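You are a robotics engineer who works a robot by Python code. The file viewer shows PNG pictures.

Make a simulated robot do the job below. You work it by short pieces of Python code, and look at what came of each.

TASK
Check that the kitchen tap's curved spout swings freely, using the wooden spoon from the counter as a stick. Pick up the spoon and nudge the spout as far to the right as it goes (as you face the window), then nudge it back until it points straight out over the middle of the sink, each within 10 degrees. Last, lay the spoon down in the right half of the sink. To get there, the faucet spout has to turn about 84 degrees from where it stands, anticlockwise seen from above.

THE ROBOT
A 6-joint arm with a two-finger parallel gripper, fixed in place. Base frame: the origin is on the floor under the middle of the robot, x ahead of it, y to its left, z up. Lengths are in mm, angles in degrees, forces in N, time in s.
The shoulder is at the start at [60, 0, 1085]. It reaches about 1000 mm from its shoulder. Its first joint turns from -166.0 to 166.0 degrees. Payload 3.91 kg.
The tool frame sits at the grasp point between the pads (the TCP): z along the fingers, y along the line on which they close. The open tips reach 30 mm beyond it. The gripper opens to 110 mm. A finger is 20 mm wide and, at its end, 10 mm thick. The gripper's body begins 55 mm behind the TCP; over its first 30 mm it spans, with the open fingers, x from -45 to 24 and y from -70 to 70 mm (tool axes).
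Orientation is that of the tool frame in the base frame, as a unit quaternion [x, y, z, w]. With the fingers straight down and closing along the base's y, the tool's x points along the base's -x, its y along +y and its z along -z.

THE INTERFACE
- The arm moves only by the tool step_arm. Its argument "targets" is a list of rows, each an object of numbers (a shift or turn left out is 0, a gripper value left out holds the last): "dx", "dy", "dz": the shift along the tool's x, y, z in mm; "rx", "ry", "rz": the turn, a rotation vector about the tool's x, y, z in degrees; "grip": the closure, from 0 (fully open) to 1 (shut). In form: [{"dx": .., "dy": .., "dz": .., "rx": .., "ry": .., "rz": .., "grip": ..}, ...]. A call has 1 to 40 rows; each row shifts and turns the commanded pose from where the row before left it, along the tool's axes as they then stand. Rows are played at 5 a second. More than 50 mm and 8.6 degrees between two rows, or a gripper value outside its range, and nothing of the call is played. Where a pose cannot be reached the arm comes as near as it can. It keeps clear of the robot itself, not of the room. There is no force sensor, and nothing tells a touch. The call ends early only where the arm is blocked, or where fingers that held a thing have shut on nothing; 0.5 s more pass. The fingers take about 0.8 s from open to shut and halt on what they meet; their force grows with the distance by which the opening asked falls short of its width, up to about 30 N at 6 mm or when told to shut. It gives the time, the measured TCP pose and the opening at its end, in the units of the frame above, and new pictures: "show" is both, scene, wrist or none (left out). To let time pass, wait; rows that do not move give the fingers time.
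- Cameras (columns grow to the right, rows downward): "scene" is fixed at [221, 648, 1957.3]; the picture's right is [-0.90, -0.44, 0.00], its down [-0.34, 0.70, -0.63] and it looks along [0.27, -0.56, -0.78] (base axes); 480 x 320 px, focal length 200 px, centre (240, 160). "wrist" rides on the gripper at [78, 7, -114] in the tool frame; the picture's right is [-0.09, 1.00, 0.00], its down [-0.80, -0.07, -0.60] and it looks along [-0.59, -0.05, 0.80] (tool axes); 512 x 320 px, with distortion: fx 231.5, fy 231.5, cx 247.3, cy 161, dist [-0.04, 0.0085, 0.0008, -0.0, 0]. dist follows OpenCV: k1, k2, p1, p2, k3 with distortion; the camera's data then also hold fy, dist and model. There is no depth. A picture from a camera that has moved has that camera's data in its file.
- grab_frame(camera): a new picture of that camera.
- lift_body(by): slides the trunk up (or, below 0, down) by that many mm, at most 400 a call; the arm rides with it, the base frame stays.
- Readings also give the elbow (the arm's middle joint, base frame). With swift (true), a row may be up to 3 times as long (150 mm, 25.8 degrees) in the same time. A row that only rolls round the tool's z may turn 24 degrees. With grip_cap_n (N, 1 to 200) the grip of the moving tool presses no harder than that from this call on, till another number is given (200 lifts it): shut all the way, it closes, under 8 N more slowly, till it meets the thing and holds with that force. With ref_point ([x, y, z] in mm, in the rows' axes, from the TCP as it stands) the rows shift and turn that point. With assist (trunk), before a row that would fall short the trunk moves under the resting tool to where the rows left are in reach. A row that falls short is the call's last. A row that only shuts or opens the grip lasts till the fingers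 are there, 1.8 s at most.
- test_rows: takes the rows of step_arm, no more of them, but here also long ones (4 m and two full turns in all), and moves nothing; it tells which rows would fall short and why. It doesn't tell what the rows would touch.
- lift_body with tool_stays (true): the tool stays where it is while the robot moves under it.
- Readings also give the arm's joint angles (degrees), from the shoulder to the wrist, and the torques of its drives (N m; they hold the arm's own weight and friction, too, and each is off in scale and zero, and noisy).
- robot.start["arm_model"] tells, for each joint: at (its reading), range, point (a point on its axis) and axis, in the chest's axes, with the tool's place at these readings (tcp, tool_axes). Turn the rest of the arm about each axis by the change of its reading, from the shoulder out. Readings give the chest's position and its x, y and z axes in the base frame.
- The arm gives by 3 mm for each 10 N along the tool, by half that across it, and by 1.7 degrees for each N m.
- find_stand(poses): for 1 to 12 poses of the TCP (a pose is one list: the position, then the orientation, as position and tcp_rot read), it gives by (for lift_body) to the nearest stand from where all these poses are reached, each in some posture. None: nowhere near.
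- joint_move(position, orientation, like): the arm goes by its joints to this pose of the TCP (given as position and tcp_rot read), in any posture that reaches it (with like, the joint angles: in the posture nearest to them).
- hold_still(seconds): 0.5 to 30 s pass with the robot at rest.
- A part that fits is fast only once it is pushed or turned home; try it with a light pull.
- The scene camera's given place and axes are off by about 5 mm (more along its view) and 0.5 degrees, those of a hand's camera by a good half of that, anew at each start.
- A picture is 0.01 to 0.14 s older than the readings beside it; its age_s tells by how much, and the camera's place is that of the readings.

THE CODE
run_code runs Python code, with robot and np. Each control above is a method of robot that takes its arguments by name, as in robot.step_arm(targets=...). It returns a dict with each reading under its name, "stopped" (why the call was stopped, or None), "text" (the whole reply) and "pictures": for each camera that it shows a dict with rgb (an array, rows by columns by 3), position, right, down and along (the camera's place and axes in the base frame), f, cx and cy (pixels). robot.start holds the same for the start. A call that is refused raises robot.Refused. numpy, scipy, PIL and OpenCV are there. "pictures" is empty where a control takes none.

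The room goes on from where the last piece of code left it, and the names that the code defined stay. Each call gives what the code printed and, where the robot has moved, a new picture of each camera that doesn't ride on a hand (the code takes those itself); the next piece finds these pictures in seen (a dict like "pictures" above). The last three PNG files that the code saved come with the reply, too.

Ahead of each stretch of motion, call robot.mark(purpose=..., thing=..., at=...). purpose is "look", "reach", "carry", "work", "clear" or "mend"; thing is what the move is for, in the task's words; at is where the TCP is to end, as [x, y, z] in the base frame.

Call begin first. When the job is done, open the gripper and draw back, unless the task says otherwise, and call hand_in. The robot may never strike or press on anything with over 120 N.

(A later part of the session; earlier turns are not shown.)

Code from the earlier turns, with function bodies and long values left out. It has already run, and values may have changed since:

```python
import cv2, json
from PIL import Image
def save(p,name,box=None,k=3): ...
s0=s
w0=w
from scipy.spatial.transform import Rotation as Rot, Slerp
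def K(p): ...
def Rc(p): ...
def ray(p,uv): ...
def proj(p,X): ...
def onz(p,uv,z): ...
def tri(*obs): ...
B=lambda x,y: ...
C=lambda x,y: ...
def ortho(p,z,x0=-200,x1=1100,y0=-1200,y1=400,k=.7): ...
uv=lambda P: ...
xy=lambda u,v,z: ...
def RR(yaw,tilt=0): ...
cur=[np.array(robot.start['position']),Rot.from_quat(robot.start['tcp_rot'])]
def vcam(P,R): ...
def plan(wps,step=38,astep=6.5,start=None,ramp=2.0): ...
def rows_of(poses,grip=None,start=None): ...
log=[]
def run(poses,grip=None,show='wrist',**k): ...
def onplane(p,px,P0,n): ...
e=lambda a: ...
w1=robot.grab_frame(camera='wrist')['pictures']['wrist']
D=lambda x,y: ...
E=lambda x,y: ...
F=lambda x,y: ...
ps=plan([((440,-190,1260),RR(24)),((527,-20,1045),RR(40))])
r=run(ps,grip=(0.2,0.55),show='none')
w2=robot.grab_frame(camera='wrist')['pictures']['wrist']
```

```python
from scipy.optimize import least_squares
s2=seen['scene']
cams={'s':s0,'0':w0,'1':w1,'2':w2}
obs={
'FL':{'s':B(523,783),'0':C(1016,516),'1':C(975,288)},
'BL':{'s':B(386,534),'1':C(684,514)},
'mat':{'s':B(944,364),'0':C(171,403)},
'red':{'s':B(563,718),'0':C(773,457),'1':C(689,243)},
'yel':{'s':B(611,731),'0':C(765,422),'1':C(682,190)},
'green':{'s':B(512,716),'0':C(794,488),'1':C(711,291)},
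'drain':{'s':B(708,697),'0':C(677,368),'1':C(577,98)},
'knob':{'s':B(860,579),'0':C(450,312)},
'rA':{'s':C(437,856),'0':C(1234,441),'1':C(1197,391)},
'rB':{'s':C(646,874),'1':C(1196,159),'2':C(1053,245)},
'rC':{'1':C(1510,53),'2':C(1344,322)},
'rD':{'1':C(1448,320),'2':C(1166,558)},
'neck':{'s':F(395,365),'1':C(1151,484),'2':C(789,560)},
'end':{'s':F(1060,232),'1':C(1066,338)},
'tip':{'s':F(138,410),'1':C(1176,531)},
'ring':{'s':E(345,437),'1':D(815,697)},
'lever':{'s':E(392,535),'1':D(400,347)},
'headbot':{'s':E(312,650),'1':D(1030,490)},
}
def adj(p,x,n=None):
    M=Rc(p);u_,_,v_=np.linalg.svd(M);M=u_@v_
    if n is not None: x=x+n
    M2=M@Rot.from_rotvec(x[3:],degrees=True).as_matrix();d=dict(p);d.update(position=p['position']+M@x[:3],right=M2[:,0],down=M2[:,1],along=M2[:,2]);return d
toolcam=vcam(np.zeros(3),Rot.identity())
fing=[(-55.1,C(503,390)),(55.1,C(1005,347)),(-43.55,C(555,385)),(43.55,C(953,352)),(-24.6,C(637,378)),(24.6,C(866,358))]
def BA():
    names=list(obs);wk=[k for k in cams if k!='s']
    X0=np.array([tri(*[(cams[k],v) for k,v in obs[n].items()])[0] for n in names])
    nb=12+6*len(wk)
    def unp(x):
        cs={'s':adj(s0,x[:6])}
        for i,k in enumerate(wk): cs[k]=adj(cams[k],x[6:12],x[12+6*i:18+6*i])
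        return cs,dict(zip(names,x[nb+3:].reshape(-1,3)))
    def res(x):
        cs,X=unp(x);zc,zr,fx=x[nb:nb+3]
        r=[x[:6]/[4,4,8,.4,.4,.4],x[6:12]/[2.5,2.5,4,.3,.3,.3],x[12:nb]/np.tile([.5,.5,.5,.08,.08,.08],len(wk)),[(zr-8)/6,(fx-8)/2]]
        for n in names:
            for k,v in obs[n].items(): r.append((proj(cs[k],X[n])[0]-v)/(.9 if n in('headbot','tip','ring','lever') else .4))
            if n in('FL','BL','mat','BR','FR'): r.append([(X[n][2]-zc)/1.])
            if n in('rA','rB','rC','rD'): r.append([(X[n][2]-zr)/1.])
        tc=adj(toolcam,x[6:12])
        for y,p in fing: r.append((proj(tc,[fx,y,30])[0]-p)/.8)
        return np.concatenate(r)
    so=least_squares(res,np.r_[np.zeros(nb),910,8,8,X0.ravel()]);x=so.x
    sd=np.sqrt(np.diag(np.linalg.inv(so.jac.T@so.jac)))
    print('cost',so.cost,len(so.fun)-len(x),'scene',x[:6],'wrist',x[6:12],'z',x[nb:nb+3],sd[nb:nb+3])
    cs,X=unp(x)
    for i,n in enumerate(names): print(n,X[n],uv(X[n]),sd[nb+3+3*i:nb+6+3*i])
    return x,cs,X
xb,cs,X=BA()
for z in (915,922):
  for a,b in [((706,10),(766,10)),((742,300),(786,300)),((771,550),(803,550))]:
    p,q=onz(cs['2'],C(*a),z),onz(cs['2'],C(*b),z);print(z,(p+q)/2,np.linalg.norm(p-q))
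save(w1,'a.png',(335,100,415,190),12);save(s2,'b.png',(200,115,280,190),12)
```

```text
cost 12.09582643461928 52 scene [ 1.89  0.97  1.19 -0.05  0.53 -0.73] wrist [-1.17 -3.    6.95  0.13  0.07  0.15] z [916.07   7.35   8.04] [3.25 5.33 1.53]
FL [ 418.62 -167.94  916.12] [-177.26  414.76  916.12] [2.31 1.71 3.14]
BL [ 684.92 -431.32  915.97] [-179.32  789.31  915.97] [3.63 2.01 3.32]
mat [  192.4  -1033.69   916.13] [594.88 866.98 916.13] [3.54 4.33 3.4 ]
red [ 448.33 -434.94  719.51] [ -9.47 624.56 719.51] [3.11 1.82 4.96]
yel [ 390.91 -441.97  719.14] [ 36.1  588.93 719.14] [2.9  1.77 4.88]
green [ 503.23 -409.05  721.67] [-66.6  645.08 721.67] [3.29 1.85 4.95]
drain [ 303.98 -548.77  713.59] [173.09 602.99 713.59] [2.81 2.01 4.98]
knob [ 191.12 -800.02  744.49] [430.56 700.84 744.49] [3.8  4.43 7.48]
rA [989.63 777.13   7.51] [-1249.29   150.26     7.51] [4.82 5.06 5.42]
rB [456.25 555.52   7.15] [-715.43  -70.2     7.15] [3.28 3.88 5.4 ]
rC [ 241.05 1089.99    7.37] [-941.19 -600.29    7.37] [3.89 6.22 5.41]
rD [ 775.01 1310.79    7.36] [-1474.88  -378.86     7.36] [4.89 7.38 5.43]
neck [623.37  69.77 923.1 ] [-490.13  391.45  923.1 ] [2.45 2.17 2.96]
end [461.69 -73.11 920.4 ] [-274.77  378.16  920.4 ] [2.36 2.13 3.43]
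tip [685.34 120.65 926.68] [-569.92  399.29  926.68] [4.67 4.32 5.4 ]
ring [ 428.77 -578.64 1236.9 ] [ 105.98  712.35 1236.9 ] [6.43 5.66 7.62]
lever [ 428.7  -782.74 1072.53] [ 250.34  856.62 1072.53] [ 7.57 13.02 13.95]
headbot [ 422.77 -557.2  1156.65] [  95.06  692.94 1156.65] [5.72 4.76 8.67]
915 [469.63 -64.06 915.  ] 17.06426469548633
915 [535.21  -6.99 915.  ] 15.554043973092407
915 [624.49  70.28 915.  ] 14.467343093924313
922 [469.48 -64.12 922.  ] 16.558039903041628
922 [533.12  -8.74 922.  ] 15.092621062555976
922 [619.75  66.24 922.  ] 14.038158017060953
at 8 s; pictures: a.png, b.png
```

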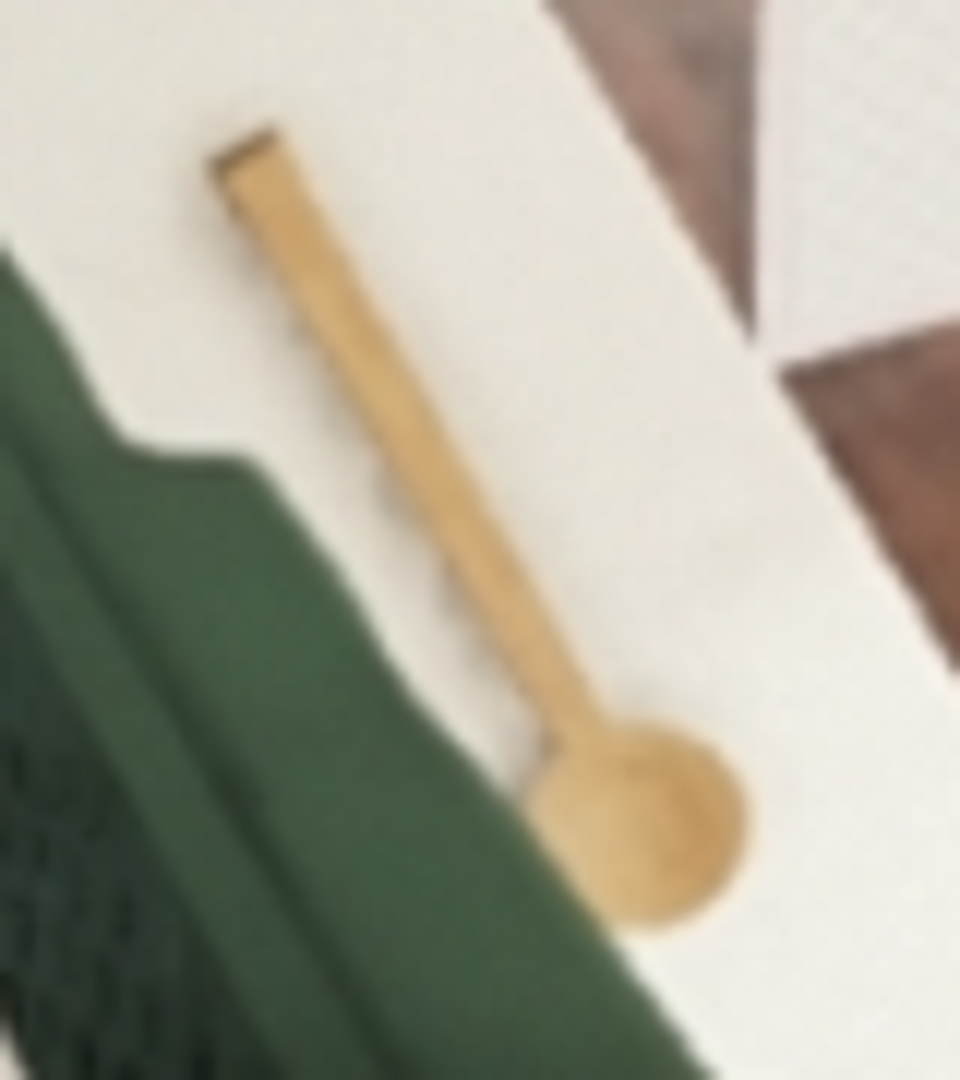

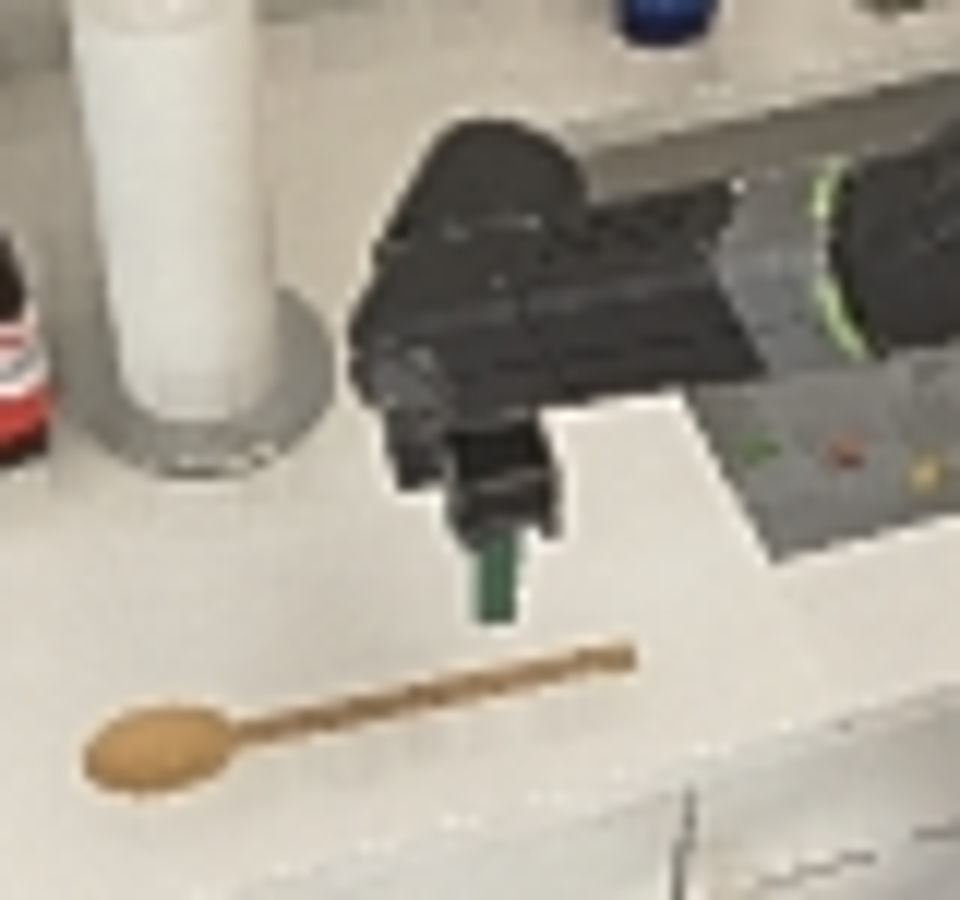

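```python
robot.mark(purpose='reach',thing='wooden spoon',at=[530,-11,946])
r=run(plan([((530,-11,946),RR(41))],step=28,ramp=3),show='none')
w3=robot.grab_frame(camera='wrist')['pictures']['wrist']
save(w3,'a.png',k=3);save(w3,'b.png',(180,90,330,210),9)
```

```text
stopped None pos [529.3 -11.2 944.5] err [-0.7 -0.2 -1.5] [-0.08  0.21 -0.04] w 48.9 
 q [-6.4, 41.2, 0.0, 94.0, -0.1, 44.9, -34.5] tq [-0.39, -18.46, -0.11, -5.11, -0.57, 0.22, 0.04] chest [1.6, 1.1, 1086.0]
at 10 s; pictures: scene, a.png, b.png
```

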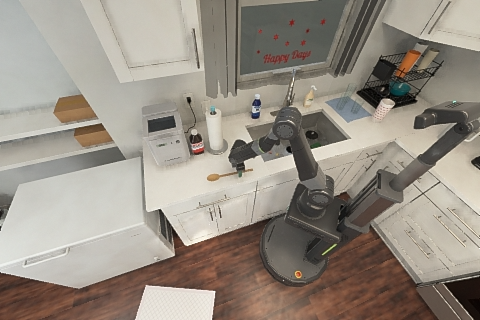

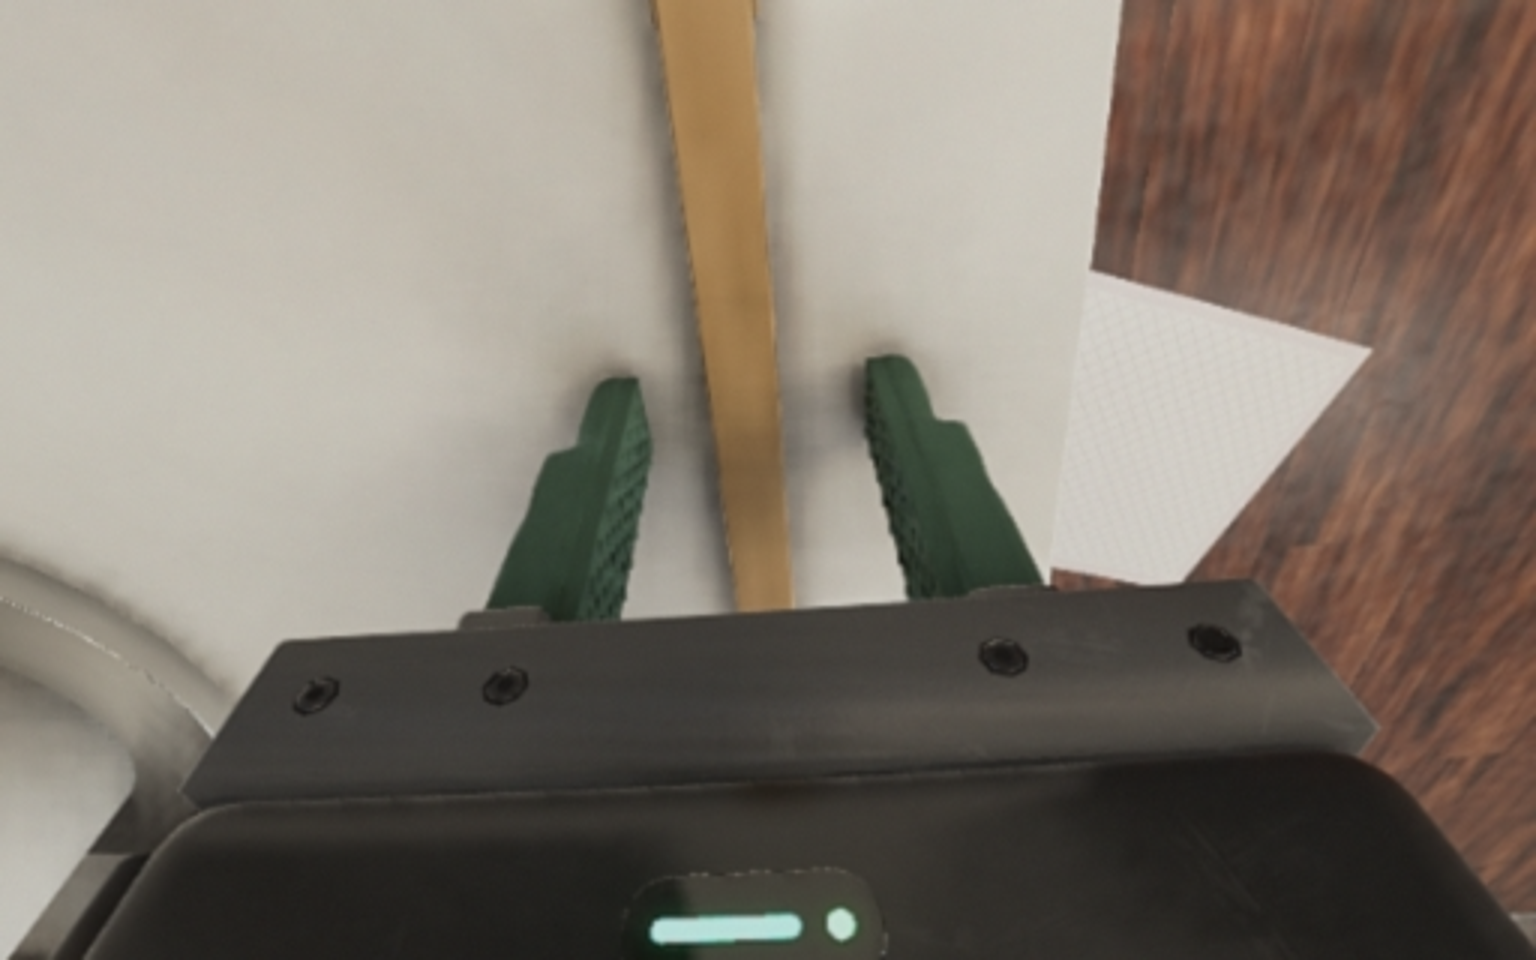

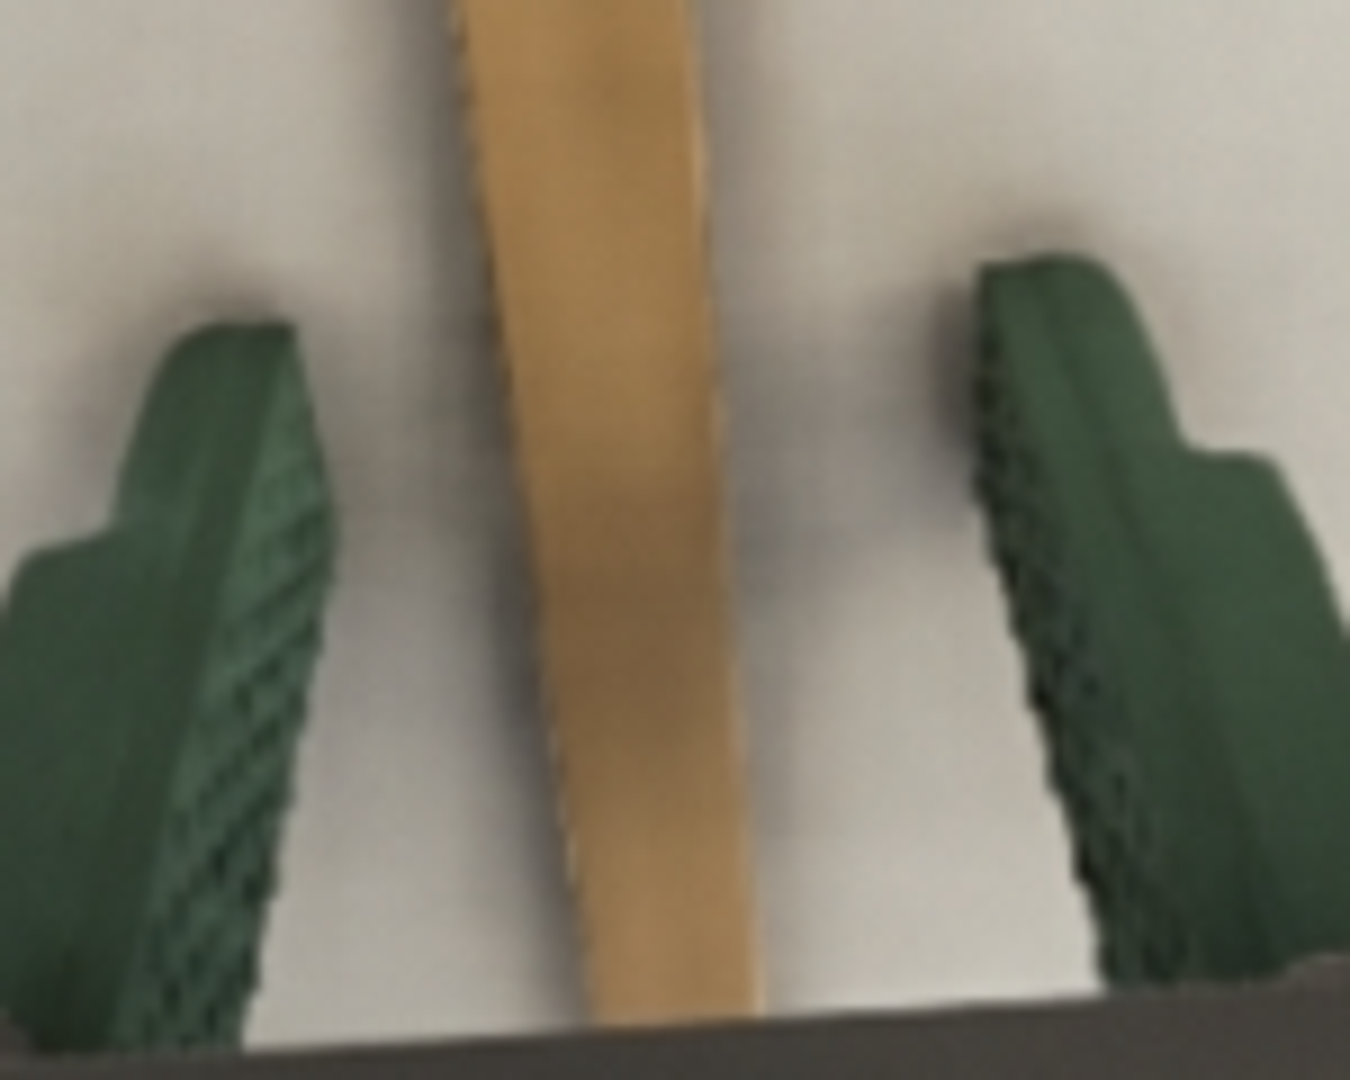

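```python
W=lambda p:adj(p,xb[6:12])
def edge(p,row,c0,c1,f):
    im=np.asarray(p['rgb']).astype(float);g=f(im[row-1:row+2,c0:c1]).mean(0);d=np.abs(np.diff(g));i=d.argmax();lo,hi=max(i-2,0),min(i+3,len(d))
    return (c0+1+(d[lo:hi]*np.arange(lo,hi)).sum()/d[lo:hi].sum(),row+.5)
G=lambda a:a[...,1]
e2=[edge(w2,r_,315,340,G) for r_ in range(5,125,8)];e3=[edge(w3,r_,355,385,G) for r_ in range(5,85,6)]
for z in (908,911,914,917,920):
    a=np.array([uv(onz(W(w2),p,z)) for p in e2]);b=np.array([uv(onz(W(w3),p,z)) for p in e3]);c=[uv(onz(W(w1),C(*p),z))[1] for p in((952,3),(1197,391),(1300,560))]
    print(z,np.polyval(np.polyfit(a[:,0],a[:,1],1),-320),b[:,1].mean(),b[:,0].mean(),np.array(c))
def wid(p,row,c0,c1):
    im=np.asarray(p['rgb']).astype(float)[row-1:row+2].mean(0);g=(im[:,0]-im[:,2])/(im[:,0]+im[:,2]);g=g[c0:c1];t=(np.percentile(g,95)+np.percentile(g,10))/2;i=np.where(g>t)[0];a,b=i[0],i[-1]
    return (c0+a+.5-(g[a]-t)/(g[a]-g[a-1]),row+.5),(c0+b+.5+(g[b]-t)/(g[b]-g[b+1]),row+.5)
for z in (916,922,928):
  for p,rs in((w2,range(20,110,10)),(w3,range(30,190,15))):
    q=np.array([[onz(W(p),x,z) for x in wid(p,r_,212,282)] for r_ in rs]);print(z,np.abs((q[:,0]-q[:,1])@e(131)).mean(),((q.mean(1)-cur[0])@e(131)).mean())
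```

```text
908 306.6488886173846 308.05998015527587 -323.71570231217885 [309.13 307.67 305.82]
911 307.4909717006564 309.42929342707833 -323.00382485807734 [309.66 308.2  306.36]
914 308.3330547839284 310.7986066988807 -322.2919474039759 [310.18 308.73 306.9 ]
917 309.1751378672003 312.1679199706831 -321.58006994987437 [310.7  309.26 307.44]
920 310.0172209504718 313.53723324248546 -320.86819249577303 [311.22 309.79 307.98]
916 16.003019992429014 -0.658771213122257
916 15.69324276960209 -1.7431039238109525
922 15.594282239756593 -0.6016349511883539
922 14.991173138608177 -1.4762052297869817
928 15.185544487084156 -0.5444986892544481
928 14.289103507614255 -1.2093065357630204
at 10 s; pictures: none, as the robot has not moved
```

```python
robot.mark(purpose='reach',thing='wooden spoon',at=[530,-12,942])
r=run([(cur[0]+[0,0,-3]-e(131)*1.0,cur[1])],show='none')
w3b=robot.grab_frame(camera='wrist')['pictures']['wrist']
save(w3b,'b.png',(180,90,330,210),9)
```

```text
stopped None pos [529.4 -11.6 944.4] err [-1.26  0.15  1.4 ] [-0.04  0.11 -0.04] w 48.7 
 q [-6.3, 41.3, 0.0, 94.0, 0.0, 44.7, -34.7] tq [1.38, -15.47, -0.41, -4.83, -0.59, -0.17, -0.07] chest [0.9, 1.3, 1086.1]
at 10 s; pictures: scene, b.png
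```

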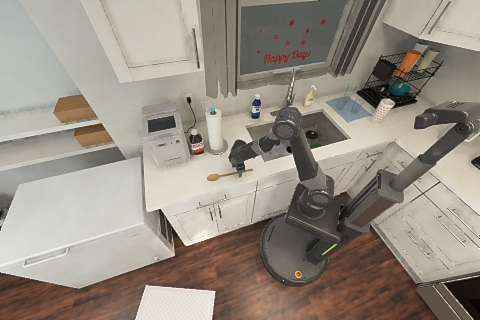

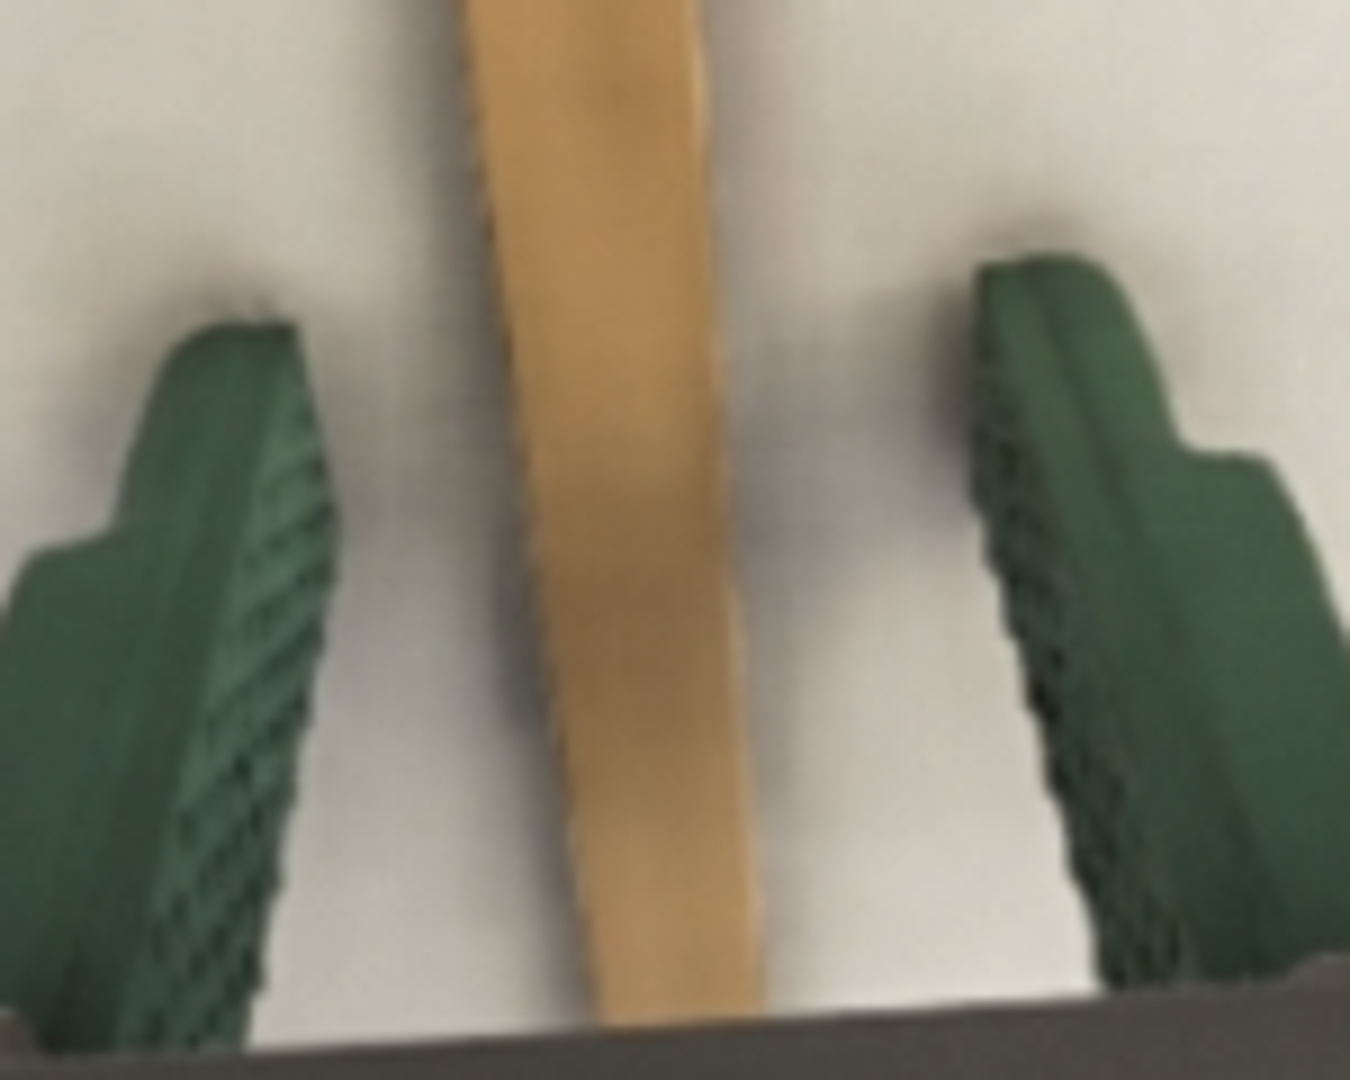

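```python
robot.mark(purpose='reach',thing='wooden spoon',at=[530,-12,945])
p=(cur[0]+[0,0,3],cur[1])
rows=rows_of([p])+[{'grip':1.0}]
r=robot.step_arm(targets=rows);cur[:]=list(p);print(r['text'])
w4=robot.grab_frame(camera='wrist')['pictures']['wrist']
save(w4,'a.png',k=3)
Pg=np.array(r['position']);Rg=Rot.from_quat(r['tcp_rot'])
```

```text
time_s: 11.5
position: [530.2, -14.2, 945.4]
tcp_rot: [-0.351, 0.936, 0.001, -0.001]
gripper_width: 14.6
joint angles: [-6.3, 41.2, 0.0, 93.9, 0.0, 44.9, -34.8]
joint torques: [0.42, -18.88, -0.02, -5.11, -0.73, 0.19, 0.06]
elbow: [303.5, 26.7, 1443.8]
joints allow a turn about the tool's z of: [200.0, -130.0]
trunk travel left (down, up): [-500.0, 40.0]
chest position: [1.6, 1.1, 1085.9]
chest axes: [[1.0, 0.0, -0.0012], [0.0, 1.0, -0.0001], [0.0012, 0.0001, 1.0]]
at 12 s; pictures: scene, a.png
```

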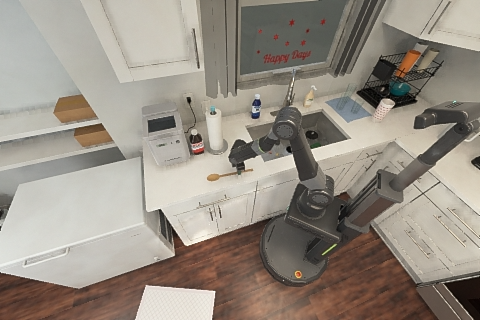

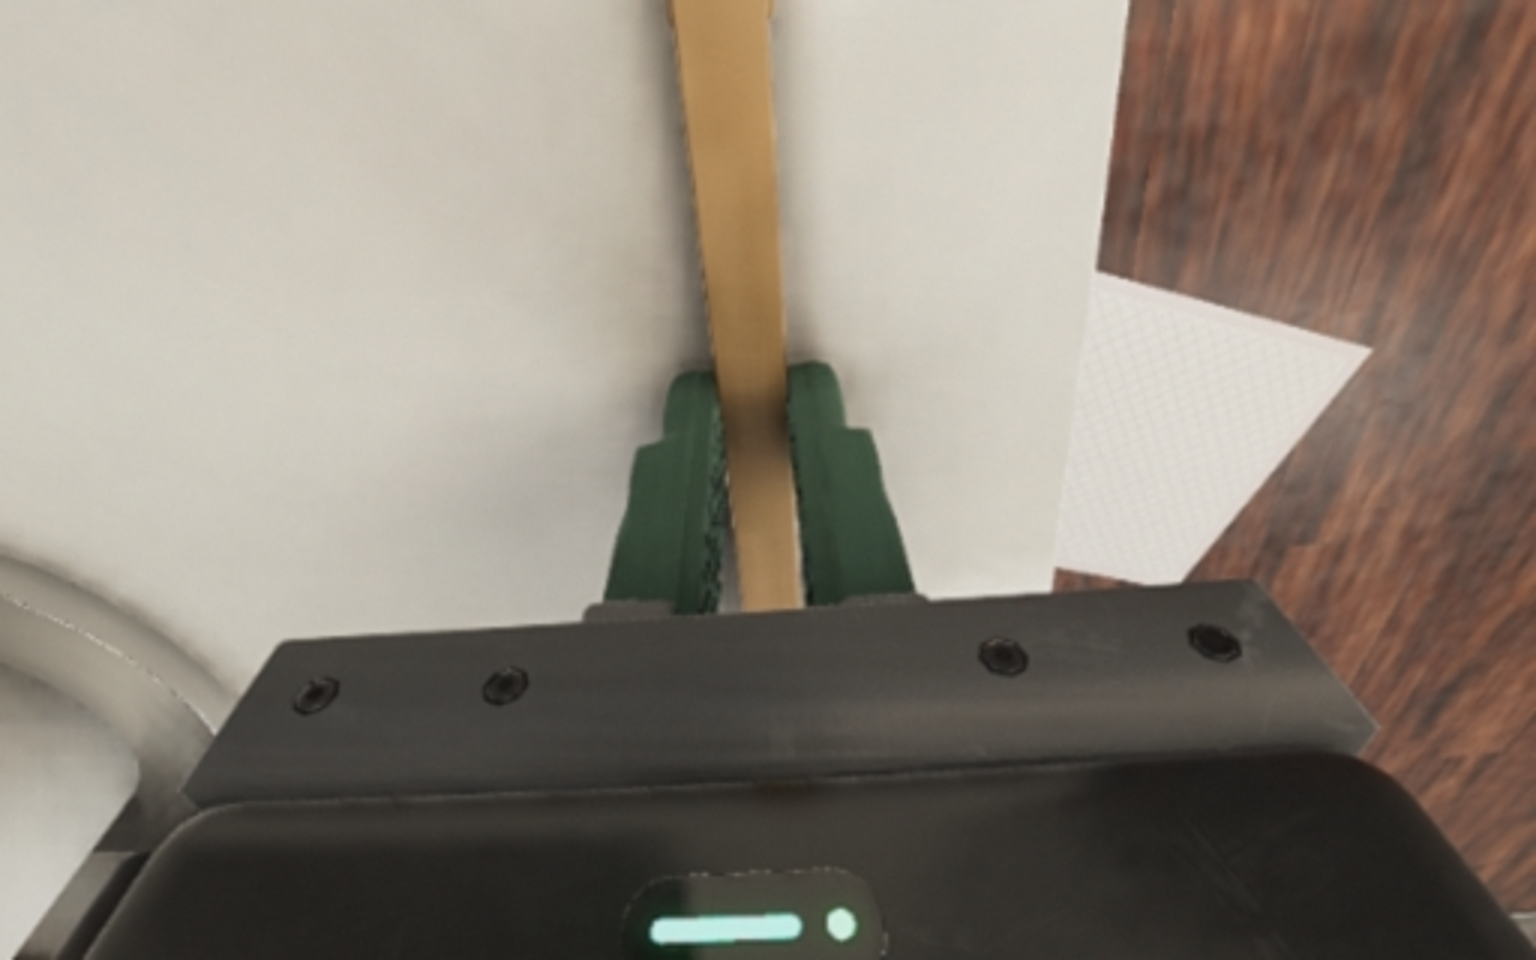

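```python
import inspect
cams['3']=w3;obs['rC']['3']=C(1373,349)
obs['collar']={'s':E(262,640),'1':D(600,446)}
del obs['collar']
def BA():
    names=list(obs);wk=[k for k in cams if k!='s']
    X0=np.array([tri(*[(cams[k],v) for k,v in obs[n].items()])[0] for n in names])
    nb=12+6*len(wk)
    def unp(x):
        cs={'s':adj(s0,x[:6])}
        for i,k in enumerate(wk): cs[k]=adj(cams[k],x[6:12],x[12+6*i:18+6*i])
        return cs,dict(zip(names,x[nb+3:].reshape(-1,3)))
    def res(x):
        cs,X=unp(x);zc,zr,fx=x[nb:nb+3]
        r=[x[:6]/[4,4,8,.4,.4,.4],x[6:12]/[2.5,2.5,4,.3,.3,.3],x[12:nb]/np.tile([.5,.5,.5,.08,.08,.08],len(wk)),[(zr-8)/6,(fx-8)/2,(zc-914.4)/.5]]
        for n in names:
            for k,v in obs[n].items(): r.append((proj(cs[k],X[n])[0]-v)/(.9 if n in('headbot','tip','ring','lever') else .4))
            if n in('FL','BL','mat','BR','FR'): r.append([(X[n][2]-zc)/1.])
            if n in('rA','rB','rC','rD'): r.append([(X[n][2]-zr)/1.])
        tc=adj(toolcam,x[6:12])
        for y,p in fing: r.append((proj(tc,[fx,y,30])[0]-p)/.8)
        return np.concatenate(r)
    so=least_squares(res,np.r_[np.zeros(nb),910,8,8,X0.ravel()]);x=so.x
    sd=np.sqrt(np.diag(np.linalg.inv(so.jac.T@so.jac)))
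    print('cost',so.cost,len(so.fun)-len(x),'scene',x[:6],'wrist',x[6:12],'z',x[nb:nb+3],sd[nb:nb+3])
    cs,X=unp(x)
    for i,n in enumerate(names): print(n,X[n],uv(X[n]),sd[nb+3+3*i:nb+6+3*i])
    return x,cs,X
xb,cs,X=BA()
S=lambda p:adj(p,xb[:6])
ez=np.array([0,0,1.])
def spout(m,phi=None):
    x,y,ph,zc,R,a,L=m;ph=ph if phi is None else phi
    t=np.radians(np.linspace(0,a,120));rz=[np.c_[np.zeros(150),np.linspace(915,zc,150)],np.c_[R-R*np.cos(t),zc+R*np.sin(t)]]
    rz.append(rz[1][-1]+np.linspace(0,L,60)[:,None]*[np.sin(t[-1]),np.cos(t[-1])]);rz=np.vstack(rz)
    return np.array([x,y,0])+rz[:,:1]*e(ph)+rz[:,1:]*ez
def dcurve(c,p):
    a,b=c[:-1],c[1:];d=b-a;t=(((p-a)*d).sum(1)/((d*d).sum(1)+1e-12)).clip(0,1);v=p-(a+t[:,None]*d);n=np.linalg.norm(v,axis=1);i=n.argmin();return n[i]*np.sign(d[i,0]*v[i,1]-d[i,1]*v[i,0]+1e-15)
pw=[D(*p) for p in[(600,446),(500,530),(400,620),(300,708),(200,805),(165,880),(230,950),(320,942),(450,915),(580,862),(700,785),(815,697),(920,598)]]
psn=[E(*p) for p in[(243,790),(262,680),(385,180),(372,300),(345,437),(325,560)]]
def res(m):
    c=spout(m);a=proj(cs['1'],c);b=proj(cs['s'],c)
    r=[dcurve(a,np.array(p))/.5 for p in pw]+[dcurve(b[:150] if i<2 else b[200:],np.array(p))/.5 for i,p in enumerate(psn)]
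    r+=list((a[-1]-D(1030,490))/.7)+list((b[-1]-E(312,650))/[.6,2])+list((proj(cs['1'],[m[0],m[1],921])[0]-D(812,262))/1.)+[(b[:,1].min()-E(0,165)[1])/.8]
    return np.array(r)
so=least_squares(res,[468,-738,104,1230,82,170,100]);m=so.x;print(m,so.cost,np.sqrt(np.diag(np.linalg.inv(so.jac.T@so.jac))),so.fun)
c=spout(m);T=np.array([m[0],m[1],0]);print(uv(T),[(round(np.linalg.norm((p-T)[:2])),round(p[2])) for p in c[250::10]],c[-1])
for a,b,P in[(D(985,435),D(1090,530),c[-1]),(D(768,657),D(862,737),X['ring'])]:
    print('diam',np.linalg.norm(ray(cs['1'],a)[1]-ray(cs['1'],b)[1])*np.linalg.norm(P-cs['1']['position']))
def over(p,curves,name,box=None,k=3):
    im=Image.fromarray(np.asarray(p['rgb']).astype(np.uint8));box=box or (0,0,im.width,im.height);im=im.crop(box);im=np.array(im.resize((im.width*k,im.height*k),Image.BICUBIC))
    for c,col in zip(curves,[(255,0,0),(0,200,255),(0,255,0),(255,0,255),(255,255,0)]*3):
        c=np.atleast_2d(c);cc=(c-p['position'])@Rc(p);c=c[(cc[:,2]>10)&(np.linalg.norm(cc[:,:2],axis=1)<1.6*cc[:,2])]
        if len(c)==0: continue
        for q in ((proj(p,c)-box[:2])*k): cv2.circle(im,(int(q[0]),int(q[1])),1,col,-1)
    Image.fromarray(im).save(name)
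over(cs['1'],[c],'a.png',(0,70,200,220),6);over(cs['s'],[c[::4],spout(m,135)[::4],spout(m,m[2]+84)[::4]],'b.png',(270,55,340,125),14)
for n in('end','neck','tip'):print(n,Rg.inv().apply(X[n]-Pg))
print([Rg.inv().apply(onz(cs['s'],F(*p),926)-Pg) for p in[(280,315),(245,465),(138,410)]],Rg.inv().apply(onz(cs['1'],(335+750/12,100+820/12),926)-Pg),[Rg.inv().apply(onz(cs['2'],C(*p),926)-Pg) for p in[(735,608),(850,602)]])
```

```text
cost 12.814109019242698 55 scene [ 1.48  1.52  2.28 -0.04  0.54 -0.76] wrist [-1.1  -3.02  6.99  0.14  0.05  0.13] z [914.44   6.51   8.08] [0.49 5.   1.53]
FL [ 419.01 -167.77  914.61] [-177.65  414.92  914.61] [1.99 1.48 1.05]
BL [ 685.91 -431.64  914.38] [-179.79  790.23  914.38] [2.92 1.96 1.09]
mat [  193.04 -1035.72   914.5 ] [595.87 868.86 914.5 ] [3.41 3.08 1.11]
red [ 448.55 -435.32  718.42] [ -9.35 625.   718.42] [3.   1.78 4.36]
yel [ 391.07 -442.38  718.08] [ 36.28 589.33 718.08] [2.81 1.73 4.3 ]
green [ 503.51 -409.39  720.57] [-66.55 645.52 720.57] [3.15 1.82 4.34]
drain [ 304.07 -549.33  712.57] [173.43 603.45 712.57] [2.75 1.92 4.45]
knob [ 191.43 -801.13  742.95] [431.12 701.84 742.95] [3.74 4.12 6.69]
rA [988.97 776.56   6.64] [-1248.42   150.2      6.64] [4.48 4.92 5.08]
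rB [455.75 554.91   6.3 ] [-714.64  -70.11    6.3 ] [3.04 3.73 5.06]
rC [ 239.88 1088.37    6.55] [-939.21 -599.97    6.55] [3.52 5.77 5.08]
rD [ 774.12 1309.7     6.52] [-1473.48  -378.72     6.52] [4.54 7.12 5.1 ]
neck [623.47  69.93 922.46] [-490.3   391.41  922.46] [2.28 2.06 2.67]
end [461.75 -73.07 919.62] [-274.84  378.17  919.62] [2.24 2.02 3.08]
tip [685.33 120.75 925.94] [-569.98  399.21  925.94] [4.57 4.25 5.25]
ring [ 429.66 -579.44 1235.84] [ 105.91  713.54 1235.84] [6.23 5.49 7.32]
lever [ 429.7  -784.57 1070.8 ] [ 250.93  858.62 1070.8 ] [ 7.39 12.67 13.52]
headbot [ 423.49 -557.86 1155.48] [  95.02  693.92 1155.48] [5.56 4.63 8.35]
[ 464.99 -738.47  102.77 1214.41   83.58  165.3    82.32] 6.074078232336665 [1.61 2.18 0.57 2.47 2.14 1.72 4.69] [-0.91  0.09 -0.1   0.19  0.8   0.21  0.08 -1.5   0.54  1.29 -0.55 -0.13  0.24 -0.18 -1.    1.25  0.45  0.24 -0.7   0.15  0.21 -1.02 -0.44 -0.94
 -0.14  0.67]
[193.38 850.97   0.  ] [(147, 1269), (158, 1253), (164, 1236), (168, 1222), (171, 1209), (175, 1195), (179, 1182), (182, 1168)] [ 424.02 -557.75 1155.99]
diam 34.7808420714343
diam 25.876301565550854
end [90.25  0.59 25.89]
neck [-125.61    2.     22.8 ]
tip [-205.64   -0.37   19.21]
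[array([-157.18,  -24.49,   19.15]), array([-177.46,   27.45,   19.26]), array([-205.67,   -0.41,   19.16])] [-179.82   26.73   19.26] [array([-149.27,  -24.6 ,   19.16]), array([-151.31,   28.18,   19.3 ])]
at 12 s; pictures: a.png, b.png
```

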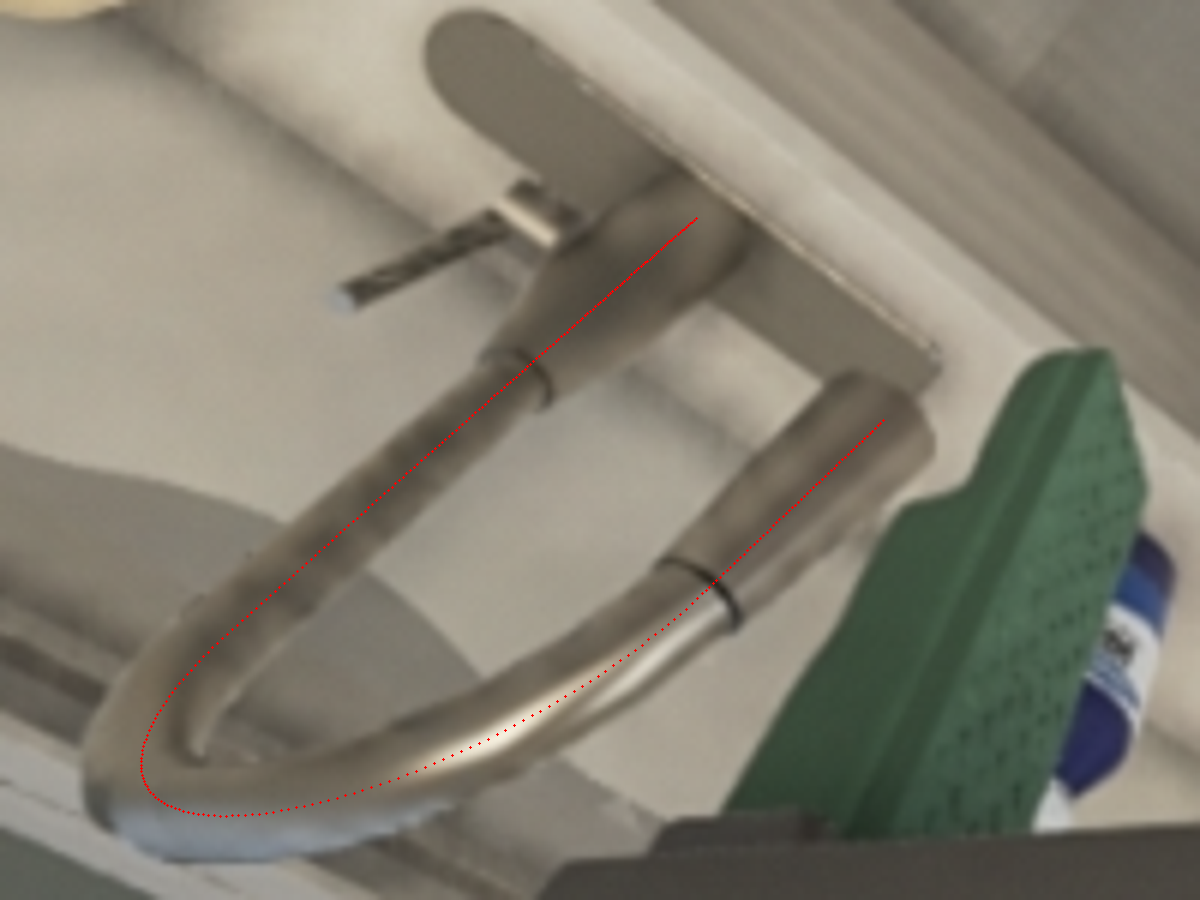

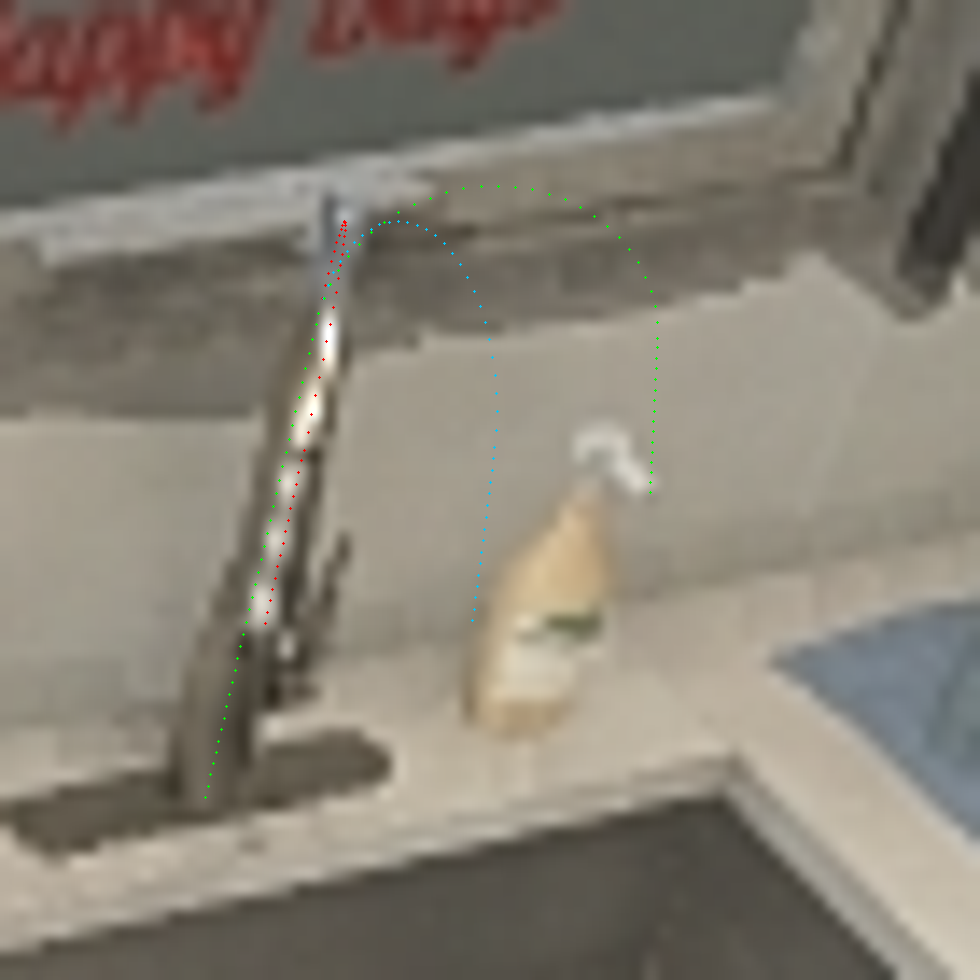

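```python
def tcp_for(phi,psi,side=1,z=1218,r=175,rh=16):
    t=e(phi+90*side);d=e(psi);n=e(psi+90);a,b=40,28
    s=(a*a*(t@d)*d+b*b*(t@n)*n)/np.hypot(a*(t@d),b*(t@n))
    P=T+r*e(phi)-rh*t-s-166*d;P[2]=z;return P,RR(psi)
psi1=lambda ph:-62+(ph-103)*52/84
th=np.linspace(0,2*np.pi,40)
spoon=np.vstack([np.c_[-166+40*np.cos(th),28*np.sin(th),np.full(40,20)],np.c_[np.linspace(-126,90,30),np.zeros(30),np.linspace(23,26,30)]])
towel=onz(cs['s'],B(188,675),925);blue=onz(cs['s'],B(458,466),915);print(towel,blue,onplane(cs['s'],B(473,315),blue,e(110)))
spr=tri((cs['s'],B(862,258)),(cs['0'],C(245,615)));print('spray',spr)
pre=tcp_for(94,psi1(94));print(pre[0])
ps=plan([((525,-16,1010),RR(39)),((445,-170,1170),RR(-12)),pre],step=36,astep=6.5)
for p,R in ps:
    q=p+R.apply(spoon);print(p.round(),'towel',round(np.linalg.norm((q-towel)[:,:2],axis=1).min()),'blue',round(np.linalg.norm((q-blue)[:,:2],axis=1).min()),'spout',round(np.linalg.norm(q[:,None]-c[None],axis=2).min()))
print(robot.test_rows(targets=rows_of(ps+[tcp_for(f,psi1(f)) for f in range(110,201,15)]))['text'])
```

```text
[ 766.03 -138.52  925.  ] [ 658.47 -571.65  915.  ] [ 657.91 -571.85 1113.92]
spray (array([ 321.24, -916.18, 1090.61]), array([1.29, 1.29]))
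[ 435.34 -415.58 1218.  ]
[530. -12. 958.] towel 231 blue 538 spout 537
[528. -13. 981.] towel 229 blue 538 spout 527
[ 524.  -17. 1016.] towel 223 blue 539 spout 513
[ 514.  -28. 1048.] towel 206 blue 539 spout 498
[ 502.  -45. 1076.] towel 181 blue 539 spout 482
[ 489.  -63. 1098.] towel 155 blue 535 spout 469
[ 478.  -82. 1116.] towel 131 blue 506 spout 458
[ 468. -101. 1131.] towel 113 blue 469 spout 447
[ 458. -121. 1145.] towel 105 blue 432 spout 436
[ 451. -142. 1157.] towel 110 blue 393 spout 418
[ 446. -163. 1167.] towel 128 blue 353 spout 381
[ 444. -186. 1176.] towel 155 blue 312 spout 342
[ 442. -211. 1184.] towel 188 blue 271 spout 302
[ 440. -237. 1192.] towel 226 blue 230 spout 261
[ 439. -264. 1199.] towel 266 blue 191 spout 221
[ 438. -292. 1206.] towel 307 blue 156 spout 181
[ 437. -321. 1211.] towel 348 blue 129 spout 142
[ 436. -352. 1215.] towel 391 blue 114 spout 104
[ 435. -383. 1217.] towel 408 blue 115 spout 69
[ 435. -405. 1218.] towel 412 blue 124 spout 50
[ 435. -416. 1218.] towel 413 blue 130 spout 43
would fall short: row 28 (row 28: joint 3, 5 at its end (1 is at the shoulder); short by 41.0 mm and 5.0 degrees; no clear posture reaches the last pose from here; it does with the tool turned by [-30.0, 1.0, 0.0] degrees about the base axes; with assist the robot looks for a place from which the rows are in reach)
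at 12 s; pictures: scene
```

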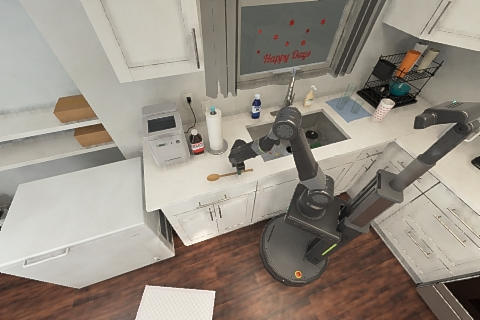

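```python
def tcp_for(phi,psi,side=1,z=1197,r=175,rh=16,tilt=15):
    R=RR(psi,tilt);t=e(phi+90*side);d=R.apply([-1,0,0]);n=R.apply([0,1,0]);a,b=40,28
    s=(a*a*(t@d)*d+b*b*(t@n)*n)/np.hypot(a*(t@d),b*(t@n))
    return T+z*ez+r*e(phi)-rh*t-s-R.apply([-166,0,20]),R
psi1=lambda ph:-62+(ph-103)*48/84
pre=tcp_for(94,psi1(94));print(pre[0],pre[1].apply([-1,0,0]),pre[1].apply([0,0,1]))
ps=plan([((525,-16,1010),RR(39)),((435,-170,1140),RR(-12,7)),pre],step=40,astep=7.5)
for p,R in ps:
    q=p+R.apply(spoon);print(p.round(),'towel',round(np.linalg.norm((q-towel)[:,:2],axis=1).min()),'blue',round(np.linalg.norm((q-blue)[:,:2],axis=1).min()),'spout',round(np.linalg.norm(q[:,None]-c[None],axis=2).min()),'zmin',round(q[:,2].min()))
ext=[tcp_for(f,psi1(f)) for f in range(110,201,15)]+[tcp_for(f,-25+(f-195)/3,-1) for f in (203,180,160,135)]+[(xy(275,510,1000),RR(-45)),(xy(275,560,750),RR(-45))]
print([ (p.round().tolist(),round(np.linalg.norm(p-205*R.apply([0,0,1])-[60,0,1086]))) for p,R in ext])
print(robot.test_rows(targets=rows_of(ps+ext))['text'])
```

```text
[ 434.19 -415.59 1177.77] [ 0.38 -0.89  0.26] [ 0.1  -0.24 -0.97]
[530. -12. 959.] towel 231 blue 538 spout 537 zmin 933
[528. -13. 984.] towel 229 blue 538 spout 526 zmin 958
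[ 522.  -18. 1021.] towel 221 blue 539 spout 511 zmin 995
[ 507.  -34. 1053.] towel 198 blue 540 spout 494 zmin 1026
[ 491.  -54. 1075.] towel 170 blue 540 spout 479 zmin 1047
[ 475.  -75. 1093.] towel 144 blue 520 spout 466 zmin 1062
[ 461.  -96. 1107.] towel 124 blue 480 spout 455 zmin 1075
[ 449. -118. 1119.] towel 114 blue 439 spout 442 zmin 1086
[ 440. -141. 1129.] towel 120 blue 396 spout 418 zmin 1094
[ 435. -165. 1138.] towel 139 blue 352 spout 375 zmin 1102
[ 435. -191. 1146.] towel 167 blue 306 spout 331 zmin 1108
[ 435. -218. 1153.] towel 204 blue 260 spout 287 zmin 1114
[ 435. -248. 1160.] towel 245 blue 215 spout 242 zmin 1119
[ 434. -279. 1166.] towel 289 blue 173 spout 197 zmin 1124
[ 434. -311. 1171.] towel 335 blue 139 spout 154 zmin 1127
[ 434. -345. 1175.] towel 381 blue 118 spout 112 zmin 1129
[ 434. -380. 1177.] towel 408 blue 115 spout 73 zmin 1130
[ 434. -403. 1178.] towel 414 blue 124 spout 51 zmin 1130
[ 434. -416. 1178.] towel 416 blue 130 spout 43 zmin 1129
[([361.0, -423.0, 1176.0], 548), ([294.0, -446.0, 1175.0], 536), ([234.0, -484.0, 1173.0], 548), ([182.0, -535.0, 1172.0], 585), ([143.0, -596.0, 1170.0], 642), ([119.0, -666.0, 1169.0], 710), ([111.0, -739.0, 1167.0], 784), ([180.0, -786.0, 1182.0], 823), ([157.0, -703.0, 1180.0], 738), ([159.0, -624.0, 1177.0], 662), ([193.0, -529.0, 1173.0], 576), ([166.0, -555.0, 1000.0], 578), ([202.0, -590.0, 750.0], 621)]
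would fall short: row 27 (row 27: joint 3 at its end (1 is at the shoulder); short by 71.0 mm and 13.0 degrees; another posture of the arm reaches the last pose; with assist the robot looks for a place from which the rows are in reach)
at 12 s; pictures: scene
```

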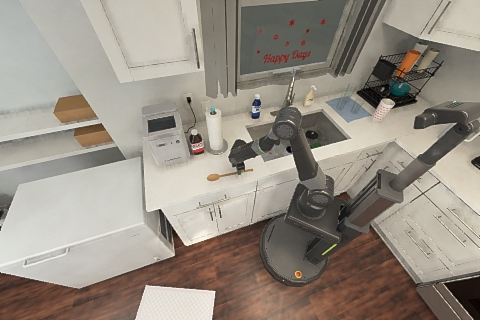

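```python
robot.mark(purpose='carry',thing='wooden spoon',at=pre[0].round().tolist())
r=run(ps,show='none')
def look(phis=(),box=(265,45,355,135),k=11):
    global wl,sl,Pm,Rm
    wl=robot.grab_frame(camera='wrist')['pictures']['wrist']
    fs=[robot.grab_frame(camera='scene')['pictures']['scene'] for i in range(2)];sl=dict(fs[0]);sl['rgb']=np.mean([f['rgb'] for f in fs],0)
    Pm=np.array(log[-1]['position']);Rm=Rot.from_quat(log[-1]['tcp_rot'])
    over(S(sl),[Pm+Rm.apply(spoon)]+[spout(m,f)[150::6] for f in phis],'b.png',box,k)
    over(W(wl),[Pm+Rm.apply(spoon)]+[spout(m,f)[::4] for f in phis],'a.png',None,3)
    return wl,sl
w5,s5=look([m[2]])
```

```text
stopped None pos [ 434.1 -416.3 1179.2] err [-0.09 -0.71  1.43] [-0.05  0.27 -0.11] w 14.6 
 q [38.8, 28.2, 0.0, 73.0, -7.9, 65.9, 30.7] tq [0.07, -18.04, -0.1, -8.89, -1.06, -0.26, -0.03] chest [1.0, -1.8, 1084.6]
at 16 s; pictures: scene, b.png, a.png
```

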